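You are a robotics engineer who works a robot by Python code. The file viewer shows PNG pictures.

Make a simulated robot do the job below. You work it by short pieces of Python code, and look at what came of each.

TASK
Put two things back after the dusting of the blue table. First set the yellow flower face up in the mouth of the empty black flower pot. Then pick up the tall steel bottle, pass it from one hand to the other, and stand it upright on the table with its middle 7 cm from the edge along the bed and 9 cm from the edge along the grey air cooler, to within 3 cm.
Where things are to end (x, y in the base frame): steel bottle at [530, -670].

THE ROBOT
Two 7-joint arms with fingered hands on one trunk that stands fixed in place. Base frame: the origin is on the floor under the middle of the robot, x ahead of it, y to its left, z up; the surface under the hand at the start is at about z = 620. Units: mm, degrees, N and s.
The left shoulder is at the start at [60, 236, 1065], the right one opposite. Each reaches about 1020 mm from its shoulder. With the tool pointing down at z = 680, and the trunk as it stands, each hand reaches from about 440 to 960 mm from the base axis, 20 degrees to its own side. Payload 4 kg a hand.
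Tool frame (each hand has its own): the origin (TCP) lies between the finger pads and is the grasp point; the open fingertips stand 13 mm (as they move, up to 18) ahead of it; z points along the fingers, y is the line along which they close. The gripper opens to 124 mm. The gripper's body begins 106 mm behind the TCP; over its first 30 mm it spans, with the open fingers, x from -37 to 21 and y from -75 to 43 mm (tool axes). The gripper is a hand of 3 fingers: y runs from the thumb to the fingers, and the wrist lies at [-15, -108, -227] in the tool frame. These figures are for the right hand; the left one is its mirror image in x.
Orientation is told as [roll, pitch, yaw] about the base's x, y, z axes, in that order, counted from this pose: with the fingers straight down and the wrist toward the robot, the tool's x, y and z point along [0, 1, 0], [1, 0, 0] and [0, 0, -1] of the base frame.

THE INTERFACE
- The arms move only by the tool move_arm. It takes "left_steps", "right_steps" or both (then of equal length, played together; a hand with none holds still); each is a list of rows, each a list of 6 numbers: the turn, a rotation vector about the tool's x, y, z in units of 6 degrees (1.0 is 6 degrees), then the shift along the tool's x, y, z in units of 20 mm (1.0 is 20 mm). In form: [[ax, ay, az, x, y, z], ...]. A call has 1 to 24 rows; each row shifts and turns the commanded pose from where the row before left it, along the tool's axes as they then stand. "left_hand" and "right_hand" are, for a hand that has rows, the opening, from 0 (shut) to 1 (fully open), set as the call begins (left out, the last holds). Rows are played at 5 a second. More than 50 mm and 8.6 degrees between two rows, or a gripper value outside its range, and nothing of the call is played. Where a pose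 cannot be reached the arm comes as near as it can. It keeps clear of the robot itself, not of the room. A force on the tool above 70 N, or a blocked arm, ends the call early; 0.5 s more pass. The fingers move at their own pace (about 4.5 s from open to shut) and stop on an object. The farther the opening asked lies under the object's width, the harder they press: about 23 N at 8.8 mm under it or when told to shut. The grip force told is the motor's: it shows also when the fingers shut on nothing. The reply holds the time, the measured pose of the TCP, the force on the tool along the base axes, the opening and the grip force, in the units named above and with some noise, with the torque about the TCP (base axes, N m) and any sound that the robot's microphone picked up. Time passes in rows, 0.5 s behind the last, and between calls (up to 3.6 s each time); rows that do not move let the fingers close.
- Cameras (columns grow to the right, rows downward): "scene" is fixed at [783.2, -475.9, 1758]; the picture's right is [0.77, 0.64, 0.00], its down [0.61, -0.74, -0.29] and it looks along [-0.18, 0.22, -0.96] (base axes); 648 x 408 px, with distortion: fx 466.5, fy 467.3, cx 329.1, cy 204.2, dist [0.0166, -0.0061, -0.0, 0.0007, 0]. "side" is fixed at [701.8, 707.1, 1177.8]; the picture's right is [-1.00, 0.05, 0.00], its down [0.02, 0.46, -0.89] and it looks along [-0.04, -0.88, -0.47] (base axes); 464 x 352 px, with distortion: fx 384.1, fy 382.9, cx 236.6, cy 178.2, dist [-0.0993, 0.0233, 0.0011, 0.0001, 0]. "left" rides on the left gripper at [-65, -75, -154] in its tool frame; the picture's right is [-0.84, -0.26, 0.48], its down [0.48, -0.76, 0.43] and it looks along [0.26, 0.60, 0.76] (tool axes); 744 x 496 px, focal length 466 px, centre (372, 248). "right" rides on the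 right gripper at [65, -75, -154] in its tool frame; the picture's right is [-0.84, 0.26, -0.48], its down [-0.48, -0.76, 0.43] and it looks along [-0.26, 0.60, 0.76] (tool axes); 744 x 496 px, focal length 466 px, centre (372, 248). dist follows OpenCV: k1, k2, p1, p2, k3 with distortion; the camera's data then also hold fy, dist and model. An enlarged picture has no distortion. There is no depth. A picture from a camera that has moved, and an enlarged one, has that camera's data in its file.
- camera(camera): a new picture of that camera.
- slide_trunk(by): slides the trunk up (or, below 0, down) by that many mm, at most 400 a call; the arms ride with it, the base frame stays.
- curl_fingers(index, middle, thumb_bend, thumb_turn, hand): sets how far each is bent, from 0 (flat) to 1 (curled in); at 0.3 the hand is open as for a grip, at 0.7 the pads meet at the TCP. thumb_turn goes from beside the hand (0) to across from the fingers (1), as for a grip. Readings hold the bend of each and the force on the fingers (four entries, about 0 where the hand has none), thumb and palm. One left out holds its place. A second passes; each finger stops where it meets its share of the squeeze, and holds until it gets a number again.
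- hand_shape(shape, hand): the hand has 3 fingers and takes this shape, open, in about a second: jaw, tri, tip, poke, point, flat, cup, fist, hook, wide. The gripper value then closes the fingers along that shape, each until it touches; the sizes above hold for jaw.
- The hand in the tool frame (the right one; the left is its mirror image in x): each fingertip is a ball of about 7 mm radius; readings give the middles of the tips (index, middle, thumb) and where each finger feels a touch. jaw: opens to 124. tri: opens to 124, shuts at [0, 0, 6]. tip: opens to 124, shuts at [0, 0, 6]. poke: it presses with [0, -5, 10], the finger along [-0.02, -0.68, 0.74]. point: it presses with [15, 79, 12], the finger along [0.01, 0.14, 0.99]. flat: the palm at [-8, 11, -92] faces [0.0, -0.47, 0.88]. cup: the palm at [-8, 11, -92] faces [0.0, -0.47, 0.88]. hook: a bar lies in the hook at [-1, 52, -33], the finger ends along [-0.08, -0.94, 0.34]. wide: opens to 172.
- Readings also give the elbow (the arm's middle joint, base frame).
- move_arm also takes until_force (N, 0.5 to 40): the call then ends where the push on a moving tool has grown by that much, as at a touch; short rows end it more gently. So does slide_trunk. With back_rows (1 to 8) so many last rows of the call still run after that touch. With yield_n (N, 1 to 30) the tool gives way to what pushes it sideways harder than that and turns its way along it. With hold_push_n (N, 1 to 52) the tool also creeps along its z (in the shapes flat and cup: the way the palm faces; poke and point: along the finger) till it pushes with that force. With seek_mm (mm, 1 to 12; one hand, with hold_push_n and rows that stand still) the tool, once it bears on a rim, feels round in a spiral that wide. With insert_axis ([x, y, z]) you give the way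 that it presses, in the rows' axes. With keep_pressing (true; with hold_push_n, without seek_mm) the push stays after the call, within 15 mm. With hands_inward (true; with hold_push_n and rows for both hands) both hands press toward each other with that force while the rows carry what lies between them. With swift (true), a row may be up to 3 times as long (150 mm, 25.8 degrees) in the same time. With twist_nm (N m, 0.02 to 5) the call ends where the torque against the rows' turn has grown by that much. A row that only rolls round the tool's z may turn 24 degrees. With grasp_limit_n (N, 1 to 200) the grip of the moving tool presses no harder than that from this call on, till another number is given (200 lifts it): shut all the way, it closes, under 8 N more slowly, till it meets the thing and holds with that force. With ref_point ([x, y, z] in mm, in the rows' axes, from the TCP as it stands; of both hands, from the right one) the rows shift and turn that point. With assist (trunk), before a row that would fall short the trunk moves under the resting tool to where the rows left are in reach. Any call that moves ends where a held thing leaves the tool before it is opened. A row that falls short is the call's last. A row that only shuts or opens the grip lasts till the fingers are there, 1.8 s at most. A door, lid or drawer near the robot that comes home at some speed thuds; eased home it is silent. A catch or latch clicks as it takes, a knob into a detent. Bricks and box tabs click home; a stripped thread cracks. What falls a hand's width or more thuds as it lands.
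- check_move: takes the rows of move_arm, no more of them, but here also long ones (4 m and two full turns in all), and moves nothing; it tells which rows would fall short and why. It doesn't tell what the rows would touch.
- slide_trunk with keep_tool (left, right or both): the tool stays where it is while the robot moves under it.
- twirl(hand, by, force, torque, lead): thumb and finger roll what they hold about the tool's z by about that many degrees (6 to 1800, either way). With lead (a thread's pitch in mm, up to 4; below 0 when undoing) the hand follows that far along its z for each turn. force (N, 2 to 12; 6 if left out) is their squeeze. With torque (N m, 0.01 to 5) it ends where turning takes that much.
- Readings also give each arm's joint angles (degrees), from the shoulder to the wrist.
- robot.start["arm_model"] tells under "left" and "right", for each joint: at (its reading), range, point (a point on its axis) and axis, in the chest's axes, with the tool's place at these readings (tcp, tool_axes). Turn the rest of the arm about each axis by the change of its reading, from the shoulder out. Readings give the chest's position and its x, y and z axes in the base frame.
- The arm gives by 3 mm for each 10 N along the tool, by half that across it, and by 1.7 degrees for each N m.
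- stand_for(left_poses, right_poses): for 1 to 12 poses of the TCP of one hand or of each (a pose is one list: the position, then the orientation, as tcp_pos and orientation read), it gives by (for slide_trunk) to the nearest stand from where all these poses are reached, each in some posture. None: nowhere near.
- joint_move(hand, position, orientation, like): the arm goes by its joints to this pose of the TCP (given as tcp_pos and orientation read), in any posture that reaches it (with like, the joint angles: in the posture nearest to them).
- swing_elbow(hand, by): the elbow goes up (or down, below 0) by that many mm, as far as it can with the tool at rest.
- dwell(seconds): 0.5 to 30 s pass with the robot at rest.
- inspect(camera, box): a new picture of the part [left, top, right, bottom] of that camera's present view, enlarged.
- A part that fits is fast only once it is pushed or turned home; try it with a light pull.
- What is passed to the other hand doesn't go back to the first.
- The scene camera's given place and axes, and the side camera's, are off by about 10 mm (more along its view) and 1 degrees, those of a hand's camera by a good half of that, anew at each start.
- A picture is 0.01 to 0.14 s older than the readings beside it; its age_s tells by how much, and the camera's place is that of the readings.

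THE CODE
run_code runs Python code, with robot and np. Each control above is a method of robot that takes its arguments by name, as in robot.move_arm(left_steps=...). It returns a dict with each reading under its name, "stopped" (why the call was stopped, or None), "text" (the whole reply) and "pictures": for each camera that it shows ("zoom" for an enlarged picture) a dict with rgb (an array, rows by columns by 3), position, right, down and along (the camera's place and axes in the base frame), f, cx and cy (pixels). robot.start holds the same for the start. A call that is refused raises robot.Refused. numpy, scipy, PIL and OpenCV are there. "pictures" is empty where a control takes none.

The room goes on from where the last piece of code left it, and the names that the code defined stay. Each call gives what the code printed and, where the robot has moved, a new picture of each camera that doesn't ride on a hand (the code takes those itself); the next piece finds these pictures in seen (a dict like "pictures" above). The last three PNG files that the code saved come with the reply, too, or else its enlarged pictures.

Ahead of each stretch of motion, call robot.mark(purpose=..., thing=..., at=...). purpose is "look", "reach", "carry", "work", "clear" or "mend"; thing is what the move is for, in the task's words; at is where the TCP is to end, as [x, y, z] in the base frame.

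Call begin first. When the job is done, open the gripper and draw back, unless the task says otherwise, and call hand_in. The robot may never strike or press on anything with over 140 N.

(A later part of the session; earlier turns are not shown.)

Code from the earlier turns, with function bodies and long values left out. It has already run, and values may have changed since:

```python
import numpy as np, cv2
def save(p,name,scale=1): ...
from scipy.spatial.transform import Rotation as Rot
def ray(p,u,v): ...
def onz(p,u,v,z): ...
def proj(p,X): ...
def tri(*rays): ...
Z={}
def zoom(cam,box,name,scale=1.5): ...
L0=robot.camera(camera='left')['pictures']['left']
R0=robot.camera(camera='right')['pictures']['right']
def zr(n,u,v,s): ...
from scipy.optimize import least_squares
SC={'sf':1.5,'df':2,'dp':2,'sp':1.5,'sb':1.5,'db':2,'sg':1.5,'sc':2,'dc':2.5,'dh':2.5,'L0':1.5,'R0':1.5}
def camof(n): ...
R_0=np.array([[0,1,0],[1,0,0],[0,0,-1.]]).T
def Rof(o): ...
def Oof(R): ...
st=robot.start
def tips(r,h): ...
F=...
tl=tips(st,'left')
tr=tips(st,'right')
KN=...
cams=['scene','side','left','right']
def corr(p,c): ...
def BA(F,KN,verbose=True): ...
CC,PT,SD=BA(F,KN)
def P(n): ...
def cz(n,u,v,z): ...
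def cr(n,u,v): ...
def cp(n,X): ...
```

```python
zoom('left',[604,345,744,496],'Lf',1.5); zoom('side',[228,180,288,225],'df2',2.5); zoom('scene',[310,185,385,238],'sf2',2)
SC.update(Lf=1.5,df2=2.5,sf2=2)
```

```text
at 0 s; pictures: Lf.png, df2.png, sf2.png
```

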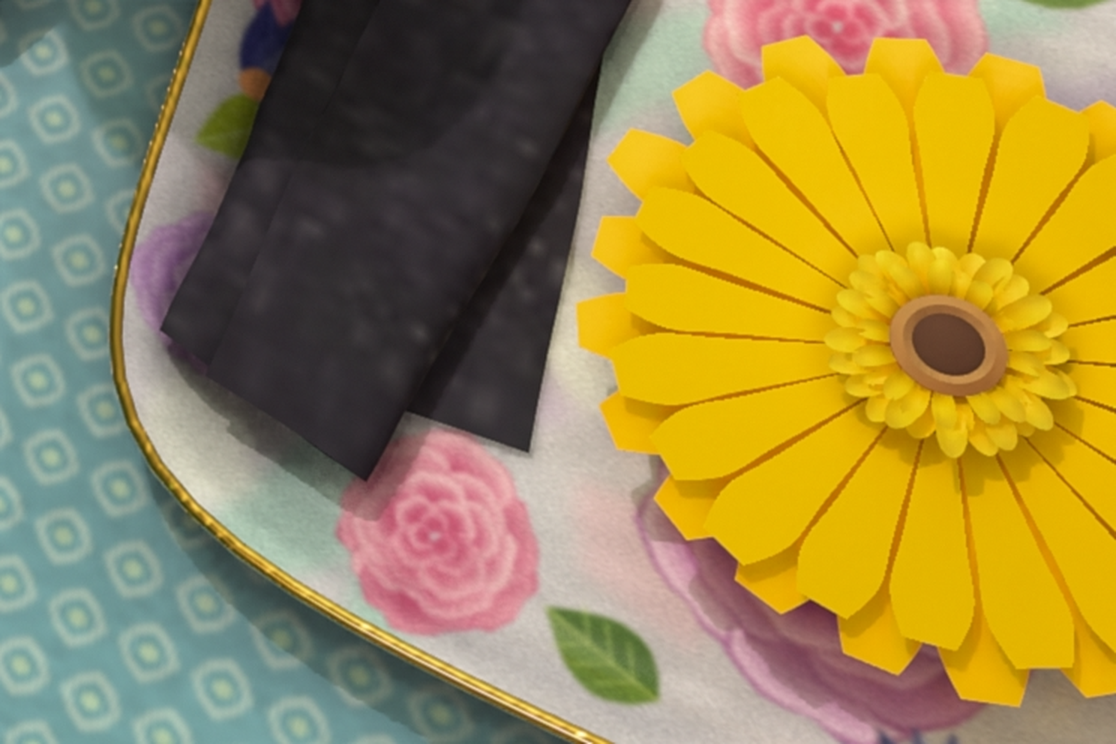

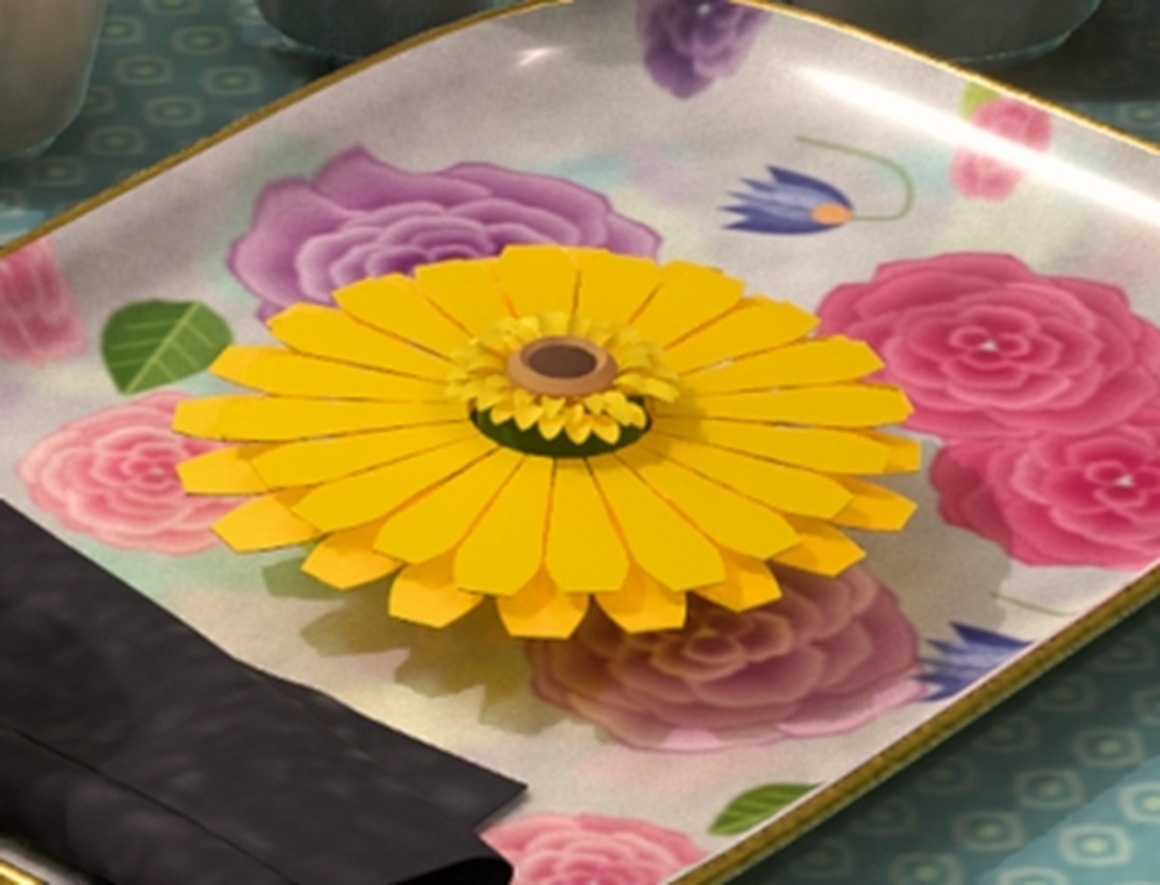

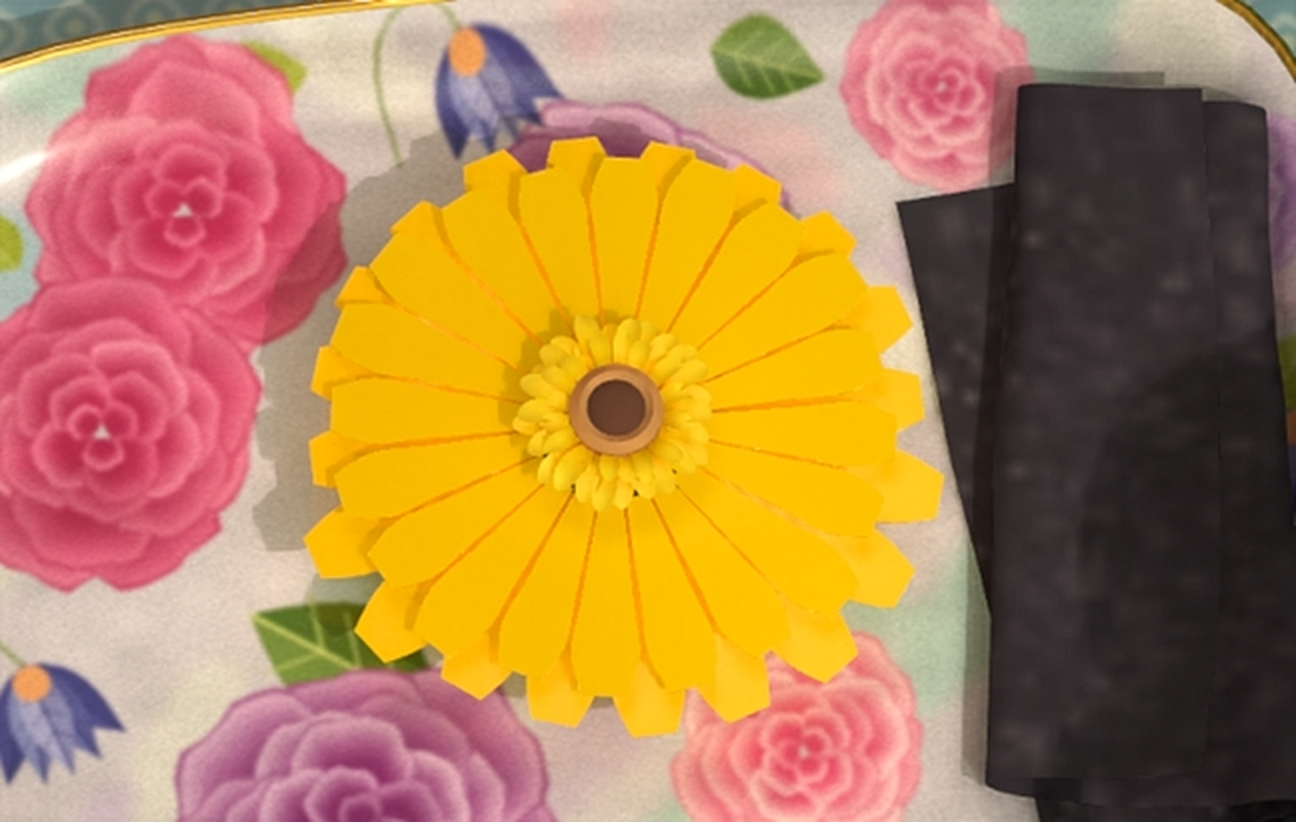

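```python
def fitcircle(obs,c0,r0,tilt=True):
    def res(x):
        c=x[:3]; n=np.array([x[4],x[5],1.]) if tilt else np.array([0,0,1.]); n=n/np.linalg.norm(n); out=[]
        for nm,pts in obs.items():
            for u,v in pts:
                o,d=cr(nm,u,v); X=o+d*((c-o)@n)/(d@n); out.append(np.linalg.norm(X-c)-x[3])
        return out+[x[4],x[5]]
    s=least_squares(res,[*c0,r0,0,0]); return s.x[:4],np.degrees(s.x[4:]),np.std(s.fun)
lo={'sf2':[(575,140),(672,146),(760,176),(840,222),(903,305),(920,398),(941,497),(904,588),(841,667),(747,713),(654,736),(555,722),(462,688),(372,645),(313,559),(313,462),(317,369),(347,285),(410,214),(486,157)],
'df2':[(178,415),(182,478),(224,540),(320,579),(415,624),(540,637),(660,630),(758,604),(850,564),(910,517),(918,455)],
'Lf':[(1013,60),(900,39),(785,42),(690,82),(620,145),(597,235),(578,324),(608,427),(670,518),(758,596),(870,662),(990,703)]}
print('lower',fitcircle(lo,[604,-185,640],50))
up={'sf2':[(625,157),(715,166),(790,215),(856,277),(884,352),(896,437),(875,513),(845,590),(770,648),(695,688),(605,695),(522,679),(432,643),(382,572),(340,485),(333,405),(338,325),(382,253),(460,200),(540,173)],
'df2':[(262,474),(312,522),(400,560),(488,592),(585,593),(695,586),(772,552),(840,506),(887,460),(908,400),(870,355),(800,313),(725,276)],
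'Lf':[(1062,106),(958,74),(856,76),(762,86),(697,142),(643,203),(626,288),(616,370),(662,457),(727,547),(820,603),(928,643),(1042,668)]}
print('upper',fitcircle(up,[604,-185,645],45))
inn={'sf2':[(514,420),(530,355),(580,316),(645,322),(700,360),(711,430),(680,475),(615,511),(560,492)],'df2':[(445,385),(680,380),(575,443),(570,312),(500,420),(640,420),(500,322),(640,328)],'Lf':[(826,345),(865,257),(920,243),(1000,260),(1065,325),(1075,385),(1010,447),(950,457),(870,418)]}
print('inner',fitcircle(inn,[604,-185,650],16))
pot={'sp':[(278,272),(503,275),(392,168),(385,379),(312,200),(470,200),(470,345),(310,345)],'dp':[(396,265),(686,288),(530,220),(560,330),(450,302),(640,245)]}
print('pot rim',fitcircle(pot,[290,-373,716],40,False))
print('pot inner',fitcircle({'sp':[(291,272),(492,275),(385,368),(462,338),(322,340)]},[290,-373,716],40,False))
print([np.linalg.norm(cz('sp',u,v,713)[:2]-PT['pot'][:2]) for u,v in [(291,272),(492,275),(385,368),(462,338),(322,340)]])
# bottle profile
ax=PT['cap'][:2]
def prof(n,u,v,ax):
    o,d=cr(n,u,v); t=((ax-o[:2])@d[:2])/(d[:2]@d[:2]); X=o+t*d; return round(X[2]-620),round(float(np.linalg.norm(X[:2]-ax)),1)
print([prof('db',u,v,ax) for u,v in [(315,78),(329,150),(330,175),(322,210),(318,245),(323,300),(340,360),(355,420),(363,480),(368,540),(382,600)]])
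print([prof('db',u,v,ax) for u,v in [(428,66),(438,140),(445,160),(468,195),(484,240),(492,290),(495,350),(503,410),(516,470),(527,530)]])
```

```text
lower (array([ 605.5, -185.3,  641.5,   51.2]), array([-0.1,  1. ]), np.float64(1.1268969408437426))
upper (array([ 603.8, -185.1,  644.6,   45.7]), array([-0.3,  0.3]), np.float64(1.032849286577844))
inner (array([ 603.7, -185.1,  650.8,   16.2]), array([0.2, 1.5]), np.float64(0.5933740045983541))
pot rim (array([ 290.6, -373.3,  716.8,   43.1]), array([0., 0.]), np.float64(1.1288329148827188))
pot inner (array([ 779. , -470.8, 1767.2,    0. ]), array([0., 0.]), np.float64(3.563129715244728e-06))
[np.float64(39.96577146066217), np.float64(38.38666843895119), np.float64(37.715111464681854), np.float64(38.44634556639735), np.float64(36.493698406340506)]
[(276, 21.6), (244, 21.5), (232, 22.9), (217, 28.6), (201, 32.8), (175, 35.1), (144, 33.1), (111, 31.8), (79, 33.4), (45, 36.4), (9, 35.5)]
[(275, 22.6), (241, 22.0), (231, 23.6), (214, 30.8), (191, 34.7), (165, 35.0), (134, 32.5), (101, 32.1), (67, 34.0), (31, 35.0)]
at 0 s; pictures: none, as the robot has not moved
```

```python
zoom('side',[230,0,464,200],'dk',2.5); zoom('scene',[0,120,300,408],'sk',2)
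SC.update(dk=2.5,sk=2)
for h in ['left','right']:
    for yaw in [0,-20,-40,-60,-80,-100]:
        try:
            r=robot.stand_for(**{h+'_poses':[[290.6,-373.3,722,0,0,yaw],[290.6,-373.3,770,0,0,yaw],[605,-185,646,0,0,-15]]})
            print(h,yaw,r['text'][:200])
        except robot.Refused as e: print(h,yaw,e)
```

```text
left 0 by: 0.0
left -20 by: 0.0
left -40 by: 0.0
left -60 by: 0.0
left -80 by: 0.0
left -100 by: 0.0
right 0 by: -400.0
right -20 by: -400.0
right -40 by: -400.0
right -60 by: -400.0
right -80 by: -400.0
right -100 by: -300.0
at 0 s; pictures: scene, side, dk.png, sk.png
```

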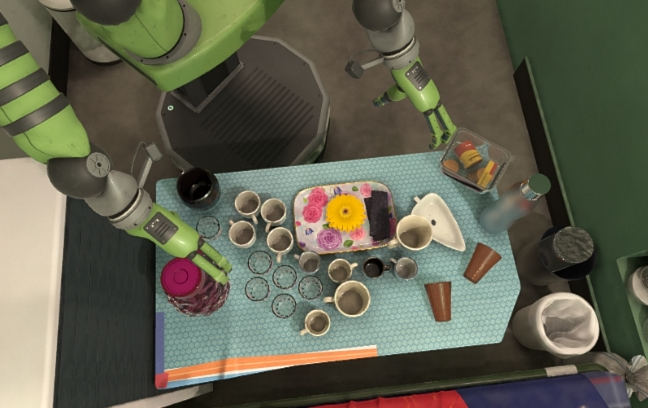

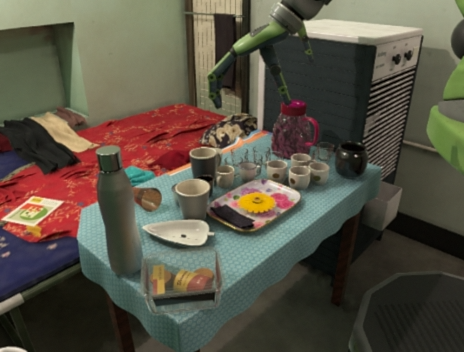

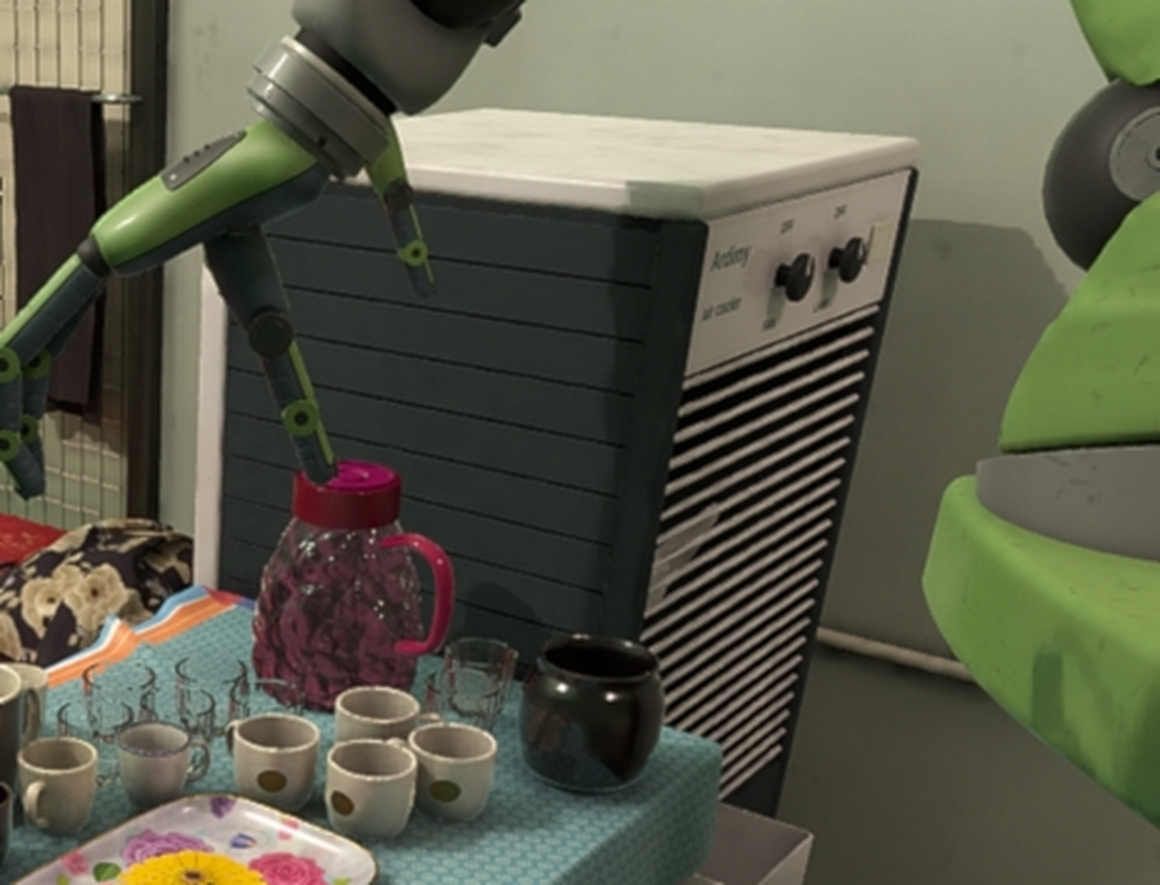

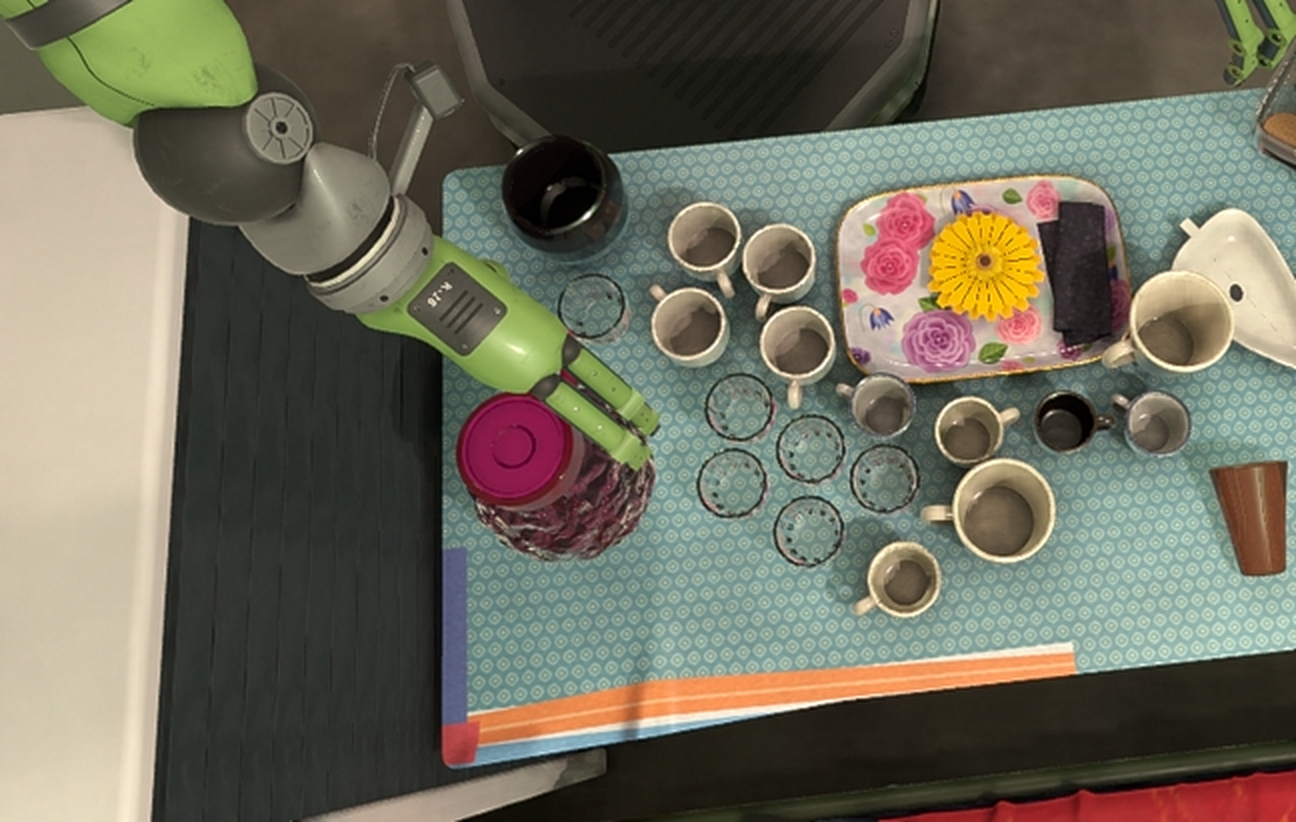

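```python
print('cooler corner',tri(cr('dk',700,187),cr('sk',180,100)))
zc=tri(cr('dk',700,187),cr('sk',180,100))[0][2]
print('cooler edge',cz('sk',188,220,zc-15),cz('sk',151,820,zc-15))
for n,u,v in [('sk',444,172),('sk',443,550),('sk',443,760),('sk',850,700),('sk',1290,651),('sk',1250,92)]: print(cz(n,u,v,620))
print('goal px',cp('sk',[530,-670,620]),cp('sg',[530,-670,620]),cp('R0',[530,-670,620]),cp('dc',[530,-670,620]))
a,b=cz('sk',444,200,620)[:2],cz('sk',443,700,620)[:2]; c,d=cz('sk',850,700,620)[:2],cz('sk',1290,651,620)[:2]
def dl(p,a,b): v=(b-a)/np.linalg.norm(b-a); w=np.array(p[:2])-a; return abs(v[0]*w[1]-v[1]*w[0])
EDG=(a,b,c,d)
print(dl([530,-670],a,b),dl([530,-670],c,d))
print('wrinkle',tri(cr('dc',481,152),cr('R0',608,565),cr('sg',470,508)))
print('leaf',tri(cr('sf2',822,78),cr('Lf',548,608),cr('df',527,510)),tri(cr('sf2',712,40),cr('Lf',660,697),cr('df',572,487)))
print('bell',tri(cr('sf2',455,158),cr('df',640,413)))
print('cloth corner',tri(cr('sf2',898,202),cr('Lf',530,452),cr('df',442,488)),tri(cr('sf2',1020,86),cr('Lf',366,481)))
for yaw in [0,-15,-30,-50,-70,-90]:
    R=Rof([0,0,yaw]); c0=np.array([605,-185.3,646])
    print(yaw,cp('sf',c0+np.array([[-8,65,14],[9,65,14],[0,-65,11]])@R.T).round().tolist())
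```

```text
cooler corner (array([ 219.8, -503.6, 1023.3]), [0.31741047016755725, 0.3174104701674481])
cooler edge [ 271.7 -553.8 1008.3] [ 507.  -789.7 1008.3]
[ 159.9 -418.8  620. ]
[ 399.8 -659.8  620. ]
[ 516.9 -776.9  620. ]
[ 742.7 -538.1  620. ]
[1000.5 -283.1  620. ]
[690.7 107.9 620. ]
goal px [547.3 661.6] [329.3 410.4] [565.2 706.4] [654.  182.8]
84.85769113089142 55.69700412921256
wrinkle (array([ 635.2, -658.9,  645.3]), [3.9617920674900216, 6.450181532308058, 8.945029231307174])
leaf (array([ 591. , -111. ,  624.7]), [0.1973971837842596, 0.39342657473317705, 0.2264639183291301]) (array([ 574.6, -119.1,  627.2]), [2.0278776911163026, 1.2800107775616971, 2.3932566270254685])
bell (array([ 551.4, -160.2,  624.6]), [0.30977603769528894, 0.30977603769551937])
cloth corner (array([ 614.2, -121.2,  626.2]), [0.401638835500832, 0.4535271964297305, 0.16616281680369924]) (array([618.5, -94.3, 633. ]), [0.2415153070388815, 0.24151530703894686])
0 [[572.0, 413.0], [597.0, 382.0], [335.0, 206.0]]
-15 [[539.0, 438.0], [572.0, 414.0], [364.0, 179.0]]
-30 [[500.0, 453.0], [539.0, 438.0], [400.0, 161.0]]
-50 [[444.0, 457.0], [486.0, 456.0], [453.0, 150.0]]
-70 [[390.0, 442.0], [429.0, 456.0], [507.0, 158.0]]
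-90 [[344.0, 411.0], [377.0, 436.0], [555.0, 183.0]]
at 0 s; pictures: none, as the robot has not moved
```

```python
from scipy.interpolate import CubicSpline, PchipInterpolator
from scipy.spatial.transform import Slerp
last=robot.start
def pose(h,r=None):
    r=r or last
    return np.array(r[h+'_tcp_pos'],float),Rof(r[h+'_orientation'])
def rows_from(p,R,poses):
    rows=[]
    for q,Q in poses:
        w=Rot.from_matrix(R.T@Q).as_rotvec(degrees=True)/6; t=R.T@(np.array(q)-p)/20
        rows.append([float(x) for x in (*w,*t)]); p,R=np.array(q,float),Q
    return rows
def side(h,yaw,pitch):
    y,p=np.radians([yaw,pitch])
    z=np.array([np.cos(y)*np.cos(p),np.sin(y)*np.cos(p),-np.sin(p)])
    yy=np.array([-np.sin(y),np.cos(y),0])*(1 if h=='left' else -1)
    return np.array([np.cross(yy,z),yy,z]).T
def chk(**kw):
    a={h+'_steps':rows_from(*pose(h),v) for h,v in kw.items()}
    try: return robot.check_move(**a)['text']
    except robot.Refused as e: return 'REF '+str(e)
D=lambda yaw:Rof([0,0,yaw])
fl=[([605,-185,730],D(-35)),([605,-185,646],D(-35)),([600,-188,750],D(-35)),([290.6,-373.3,760],D(-65)),([290.6,-373.3,720],D(-65)),([290.6,-373.3,790],D(-65))]
print(chk(left=fl))
B=np.array([906,36.5])
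for yaw,pit in [(-50,0),(-30,0),(-10,0),(-50,20),(-30,20),(-10,20),(10,20)]:
    Rg=side('left',yaw,pit); g=np.array([*B,775]); 
    print(yaw,pit,chk(left=fl+[([560,-120,850],side('left',(yaw-155)/2,55)),(g-110*Rg[:,2],Rg),(g,Rg),(g+[0,0,120],Rg)]))
```

```text
every row is in reach
left fingertips at the last pose, as now bent (base frame): [[313.0, -439.0, 785.0], [329.0, -432.0, 785.0], [262.0, -311.0, 788.0]]
-50 0 every row is in reach
left fingertips at the last pose, as now bent (base frame): [[962.0, 78.0, 903.0], [962.0, 78.0, 886.0], [854.0, -8.0, 895.0]]
-30 0 every row is in reach
left fingertips at the last pose, as now bent (base frame): [[945.0, 95.0, 903.0], [945.0, 95.0, 886.0], [873.0, -23.0, 895.0]]
-10 0 every row is in reach
left fingertips at the last pose, as now bent (base frame): [[923.0, 105.0, 903.0], [923.0, 105.0, 886.0], [896.0, -31.0, 895.0]]
-50 20 every row is in reach
left fingertips at the last pose, as now bent (base frame): [[963.0, 76.0, 901.0], [960.0, 81.0, 885.0], [854.0, -8.0, 894.0]]
-30 20 every row is in reach
left fingertips at the last pose, as now bent (base frame): [[947.0, 94.0, 901.0], [942.0, 97.0, 885.0], [873.0, -23.0, 894.0]]
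-10 20 every row is in reach
left fingertips at the last pose, as now bent (base frame): [[925.0, 104.0, 901.0], [919.0, 105.0, 885.0], [896.0, -31.0, 894.0]]
10 20 every row is in reach
left fingertips at the last pose, as now bent (base frame): [[901.0, 107.0, 901.0], [895.0, 106.0, 885.0], [920.0, -30.0, 895.0]]
at 0 s; pictures: scene, side
```

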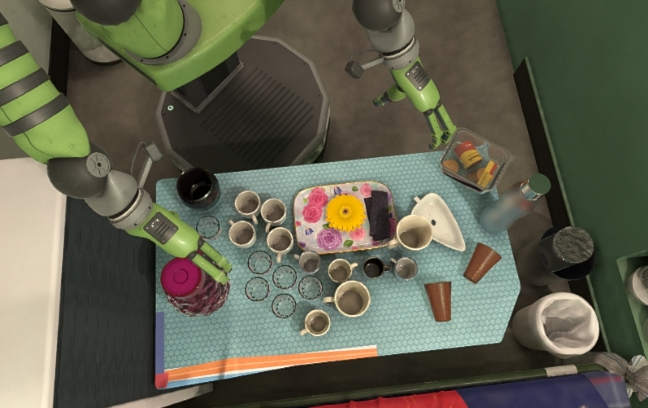

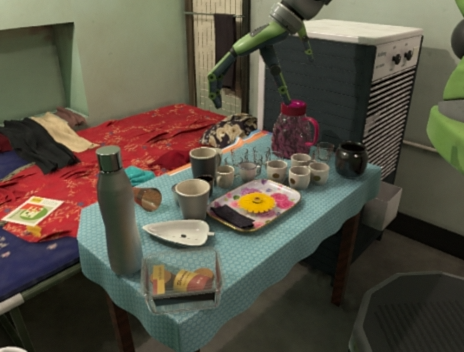

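```python
CMD={h:pose(h) for h in('left','right')}
def path(p0,R0_,way,n=None,step=38,rstep=7,ease=.6):
    Ps=np.array([p0]+[w[0] for w in way],float); Rs=Rot.from_matrix([R0_]+[w[1] for w in way])
    seg=np.maximum(np.linalg.norm(np.diff(Ps,axis=0),axis=1)/step,np.degrees((Rs[:-1].inv()*Rs[1:]).magnitude())/rstep)+1e-6
    t=np.r_[0,np.cumsum(seg)]
    sp=PchipInterpolator(t,Ps); sl=Slerp(t,Rs)
    def mk(n):
        u=np.arange(1,n+1)/n; s=np.clip((u-ease*np.sin(2*np.pi*u)/(2*np.pi))*t[-1],0,t[-1])
        return list(zip(sp(s),sl(s).as_matrix()))
    if n: return mk(n)
    for n in range(2,60):
        ps=mk(n); r=np.array(rows_from(p0,R0_,ps))
        if np.linalg.norm(r[:,3:],axis=1).max()*20<=step and np.linalg.norm(r[:,:3],axis=1).max()*6<=rstep: return ps
def show(r,hs=('left','right')):
    print('t',r['time_s'],'stopped',r['stopped'])
    for h in hs:
        print(h,*[f"{k}={r.get(h+'_'+k)}" for k in['tcp_pos','orientation','contact_force','ft_torque','gripper_width','grip_force','finger forces','fingertips','joint angles','elbow']])
    known=set(robot.start.keys())
    print({k:v for k,v in r.items() if k not in known}, 'chest',r.get('chest position'))
def play(left=None,right=None,**kw):
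    global last
    a={}
    for h,ps in(('left',left),('right',right)):
        if ps: a[h+'_steps']=rows_from(*CMD[h],ps)
    r=robot.move_arm(**a,**kw); last=r
    for h,ps in(('left',left),('right',right)):
        if ps: CMD[h]=(np.array(ps[-1][0],float),ps[-1][1]) if not r['stopped'] else pose(h,r)
    show(r,[h for h,ps in(('left',left),('right',right)) if ps]); return r
def shot(cam,name,s=1.5):
    Z[name]=robot.camera(camera=cam)['pictures'][cam]; SC[name]=s; save(Z[name],name+'.png',s)
def zm(cam,box,name,s=2): zoom(cam,box,name,s); SC[name]=s
robot.mark(purpose='reach',thing='yellow flower',at=[605,-185,647])
ps=path(*CMD['left'],[([607,-176,770],D(-33)),([605,-185,690],D(-38))]); print(len(ps))
r=play(left=ps,left_hand=0.96)
shot('left','L1'); zm('side',[205,130,320,235],'d1')
```

```text
13
t 4.0 stopped None
left tcp_pos=[606.2, -185.7, 689.9] orientation=[0.1, 0.0, -37.8] contact_force=[-0.2, 0.0, -0.8] ft_torque=[0.03, 0.0, 0.01] gripper_width=117.9 grip_force=0.1 finger forces=[0.1, 0.0, 0.0, 0.0, 0.0, 0.0] fingertips=[[-7.9, 67.6, 5.4], [7.5, 66.6, 4.2], [-0.3, -66.8, 3.3]] joint angles=[-59.5, 82.7, -40.4, 90.4, -56.6, -21.3, 75.6] elbow=[282.3, -69.9, 1199.2]
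{"left joints allow a turn about the tool's z of": [120.0, -130.0]} chest [0.3, -2.0, 1064.5]
at 4 s; pictures: scene, side, L1.png, d1.png
```

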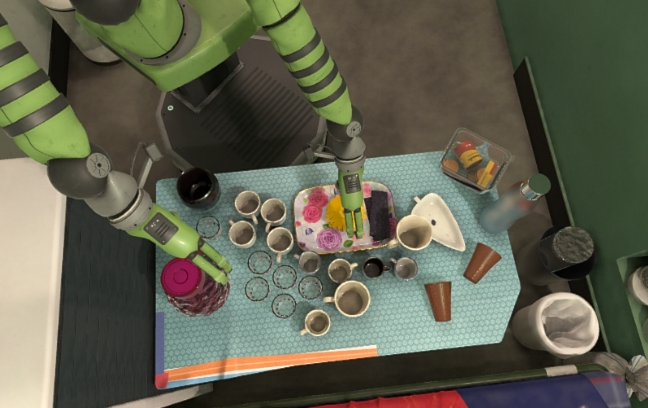

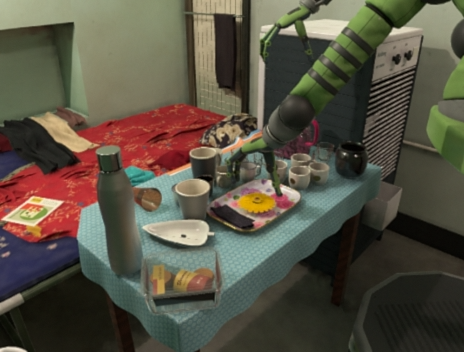

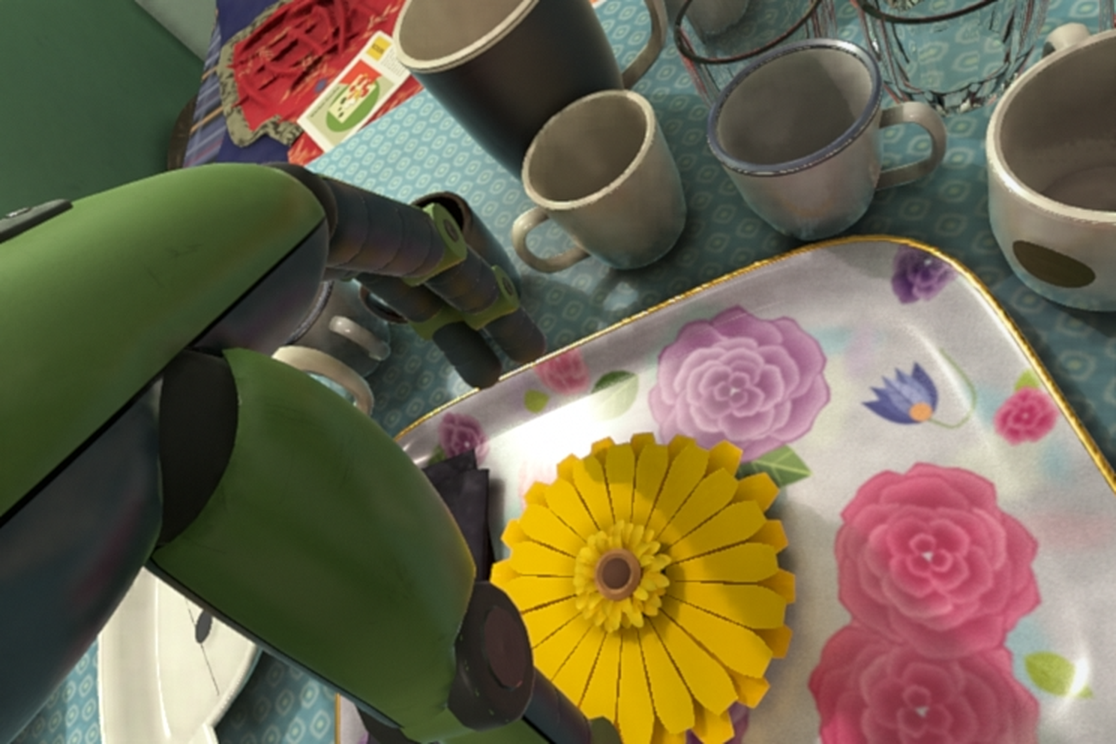

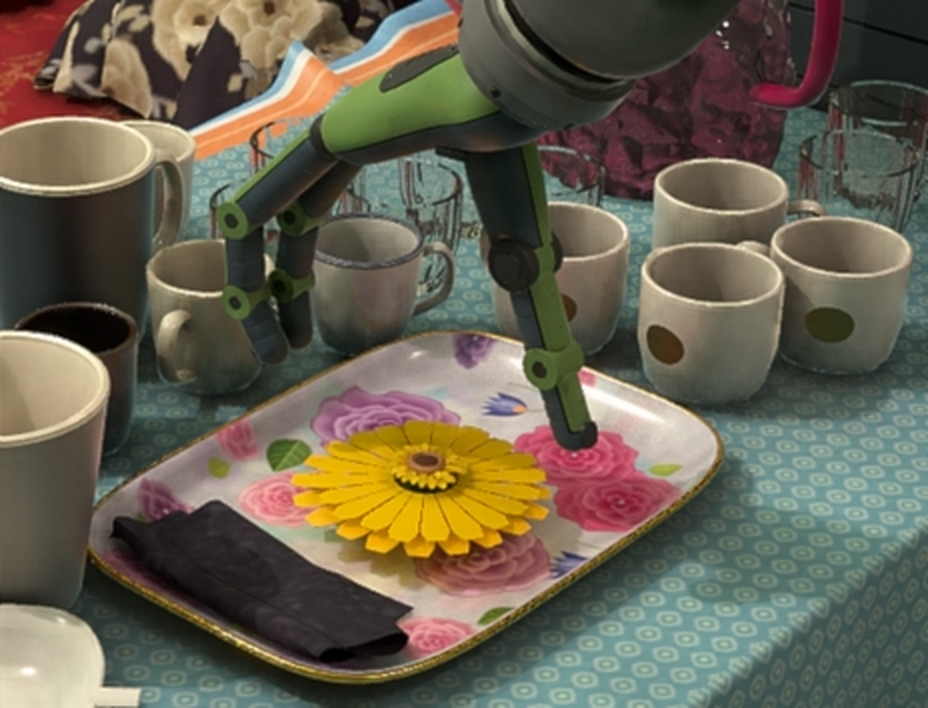

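```python
t1=tips(last,'left'); print(cp('d1',t1),cp('L1',t1))
for k,uv in {'flower':(617,573),'rose1':(922,711),'rose2':(928,555),'rose3':(735,392)}.items():
    print(k,cp('L1',PT[k]),uv); F[k]['L1']=uv
KN+= [('d1',t1[2],(575,433),1.5),('d1',t1[1],(272,347),1.5)]
CC,PT,SD=BA(F,KN,False)
print({k:PT[k] for k in['flower','rose1','rose2','rose3','pot','cap']},SD['flower'],CC)
print('lower',fitcircle(lo,[604,-185,640],50));print('upper',fitcircle(up,[604,-185,645],45))
```

```text
[[292.3 336. ]
 [272.4 348.7]
 [572.2 434.4]] [[525.1 340.5]
 [485.  364.1]
 [635.9 823.5]]
flower [611.2 570.2] (617, 573)
rose1 [915.8 708.2] (922, 711)
rose2 [921.8 555.2] (928, 555)
rose3 [730.6 384.9] (735, 392)
{'flower': array([ 603.7, -185. ,  652.3]), 'rose1': array([ 521.9, -196. ,  623. ]), 'rose2': array([ 535.7, -234.2,  623.6]), 'rose3': array([ 612.1, -260.3,  622.8]), 'pot': array([ 289.9, -373.9,  715.2]), 'cap': array([906.4,  36.9, 895.6])} [1.  0.9 1.3] {'scene': array([ 0.4, -8.5, -8. ,  0.7,  0.3,  0.9]), 'side': array([-0.2, -5.8, 15.9, -0.1,  0.1,  0. ]), 'left': array([ 1.6, -3.5, -3. , -0.5,  0.4,  0. ]), 'right': array([-1.4,  3.7,  2.4, -0.2, -0. ,  0.2])}
lower (array([ 605.2, -185.3,  640.2,   51.3]), array([-0.1,  0.7]), np.float64(1.1206218724241175))
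upper (array([ 603.4, -185.1,  643.6,   45.8]), array([-0.2,  0.2]), np.float64(1.0201487095389843))
at 4 s; pictures: none, as the robot has not moved
```

```python
robot.mark(purpose='reach',thing='yellow flower',at=[604,-185,645])
r=play(left=path(*CMD['left'],[([603.8,-184.8,645],D(-38))],n=5))
def hold(h,n): return [CMD[h]]*n
if not r['stopped']:
    r=play(left=hold('left',5),left_hand=0.0,grasp_limit_n=5)
    print(r['text'])
shot('left','L2'); zm('side',[215,160,305,230],'d2')
```

```text
t 5.3 stopped None
left tcp_pos=[602.7, -184.9, 645.0] orientation=[0.1, 0.0, -37.8] contact_force=[0.3, -0.1, -0.1] ft_torque=[-0.01, 0.01, 0.01] gripper_width=117.9 grip_force=0.0 finger forces=[0.0, 0.0, 0.1, 0.0, 0.0, 0.1] fingertips=[[-7.9, 67.6, 5.4], [7.5, 66.6, 4.2], [-0.3, -66.8, 3.3]] joint angles=[-59.4, 88.9, -41.6, 88.0, -50.1, -23.7, 72.8] elbow=[285.0, -80.4, 1159.6]
{"left joints allow a turn about the tool's z of": [110.0, -130.0]} chest [0.3, -2.1, 1064.0]
t 10.6 stopped None
left tcp_pos=[602.9, -184.8, 645.1] orientation=[0.1, 0.0, -37.8] contact_force=[-0.8, 0.4, 0.5] ft_torque=[-0.01, 0.01, 0.05] gripper_width=0.1 grip_force=4.6 finger forces=[0.0, 0.0, 0.0, 0.0, 0.0, 0.0] fingertips=[[-9.0, 1.9, 5.9], [9.2, 1.8, 4.8], [0.1, -10.8, 7.4]] joint angles=[-59.4, 88.9, -41.7, 88.0, -50.0, -23.7, 72.8] elbow=[285.0, -80.4, 1159.6]
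{'left_mean force': [0.1, -0.07, 0.08], 'right_mean force': [0.05, 0.05, -0.04], "left joints allow a turn about the tool's z of": [110.0, -130.0]} chest [0.3, -2.0, 1064.0]
time_s: 10.6
left_tcp_pos: [602.9, -184.8, 645.1]
left_orientation: [0.1, 0.0, -37.8]
left_contact_force: [-0.8, 0.4, 0.5]
left_mean force: [0.1, -0.07, 0.08]
left_ft_torque: [-0.01, 0.01, 0.05]
left_gripper_width: 0.1
left_grip_force: 4.6
left_shape: jaw
left_bend: [0.71, 0.71, 0.68, 1.0]
left_finger forces: [0.0, 0.0, 0.0, 0.0, 0.0, 0.0]
left_fingertips: [[-9.0, 1.9, 5.9], [9.2, 1.8, 4.8], [0.1, -10.8, 7.4]]
left_joint angles: [-59.4, 88.9, -41.7, 88.0, -50.0, -23.7, 72.8]
left_elbow: [285.0, -80.4, 1159.6]
right_tcp_pos: [487.4, -484.2, 960.5]
right_orientation: [0.1, 0.1, 0.0]
right_contact_force: [0.6, -0.5, 0.3]
right_mean force: [0.05, 0.05, -0.04]
right_ft_torque: [-0.03, 0.02, -0.02]
right_gripper_width: 124.0
right_grip_force: 0.0
right_shape: jaw
right_bend: [0.3, 0.3, 0.3, 0.98]
right_finger forces: [0.0, 0.1, 0.1, 0.1, 0.1, 0.0]
right_fingertips: [[7.7, 68.7, 4.6], [-9.3, 68.4, 5.3], [-0.2, -69.3, 1.7]]
right_joint angles: [36.1, 2.3, 3.6, 124.0, 22.5, 13.6, -59.3]
right_elbow: [107.4, -399.9, 1425.1]
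left joints allow a turn about the tool's z of: [110.0, -130.0]
trunk travel left (down, up): [-428.0, 162.0]
chest position: [0.3, -2.0, 1064.0]
chest axes: [[1.0, 0.0, -0.0016], [0.0, 1.0, 0.0018], [0.0016, -0.0018, 1.0]]
at 11 s; pictures: scene, side, L2.png, d2.png
```

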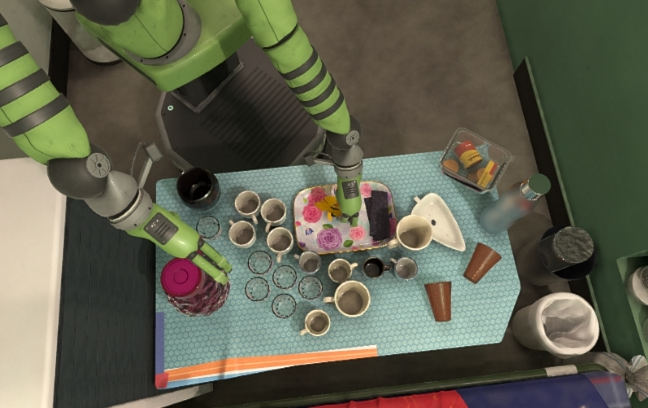

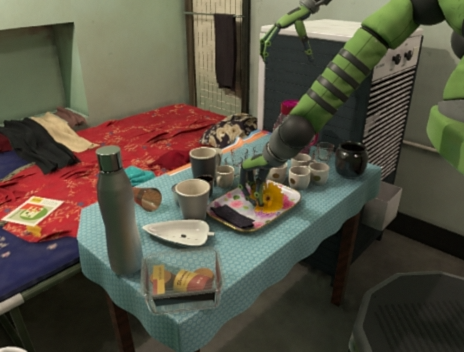

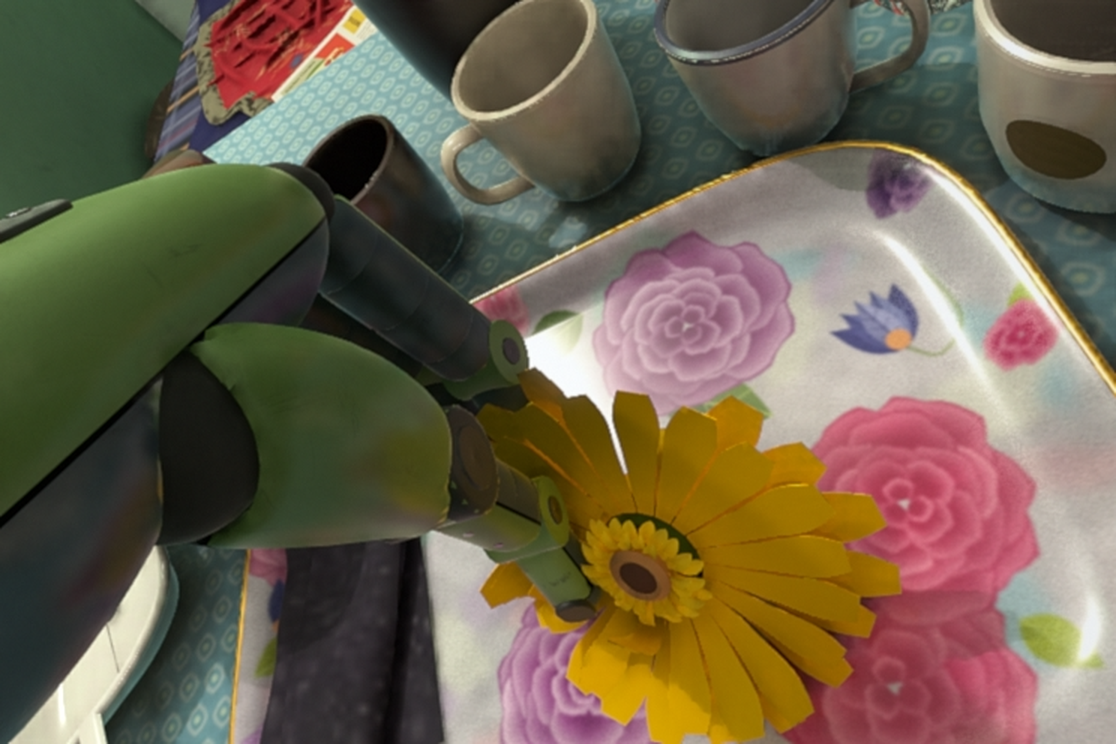

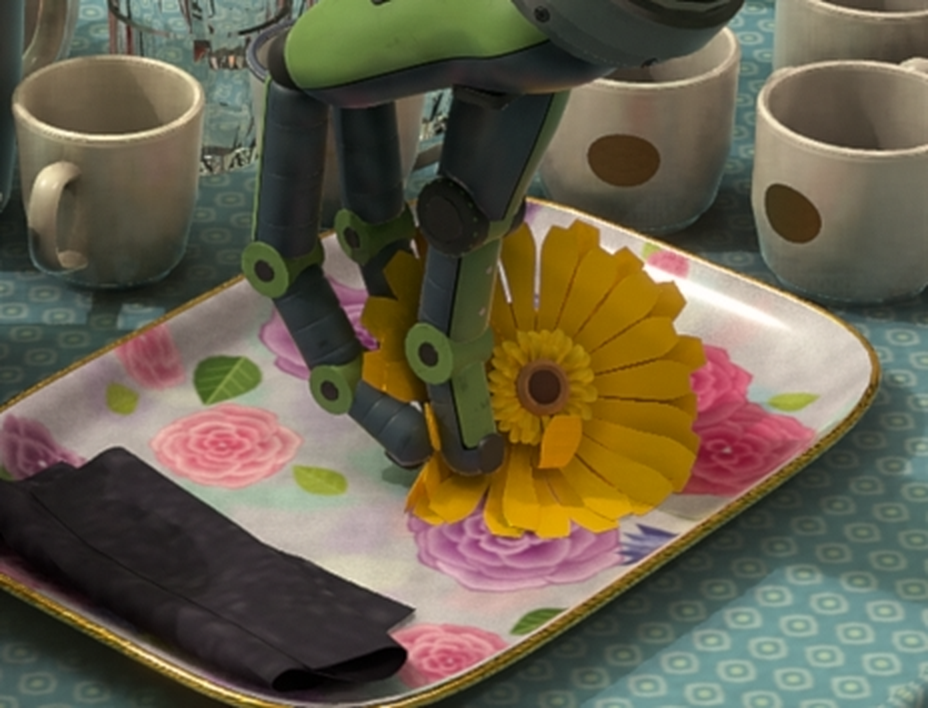

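```python
zm('left',[300,230,620,496],'L2z',1.7); zm('side',[240,172,298,220],'d2z',2.5); zm('scene',[305,180,380,232],'s2z',2)
```

```text
at 11 s; pictures: L2z.png, d2z.png, s2z.png
```

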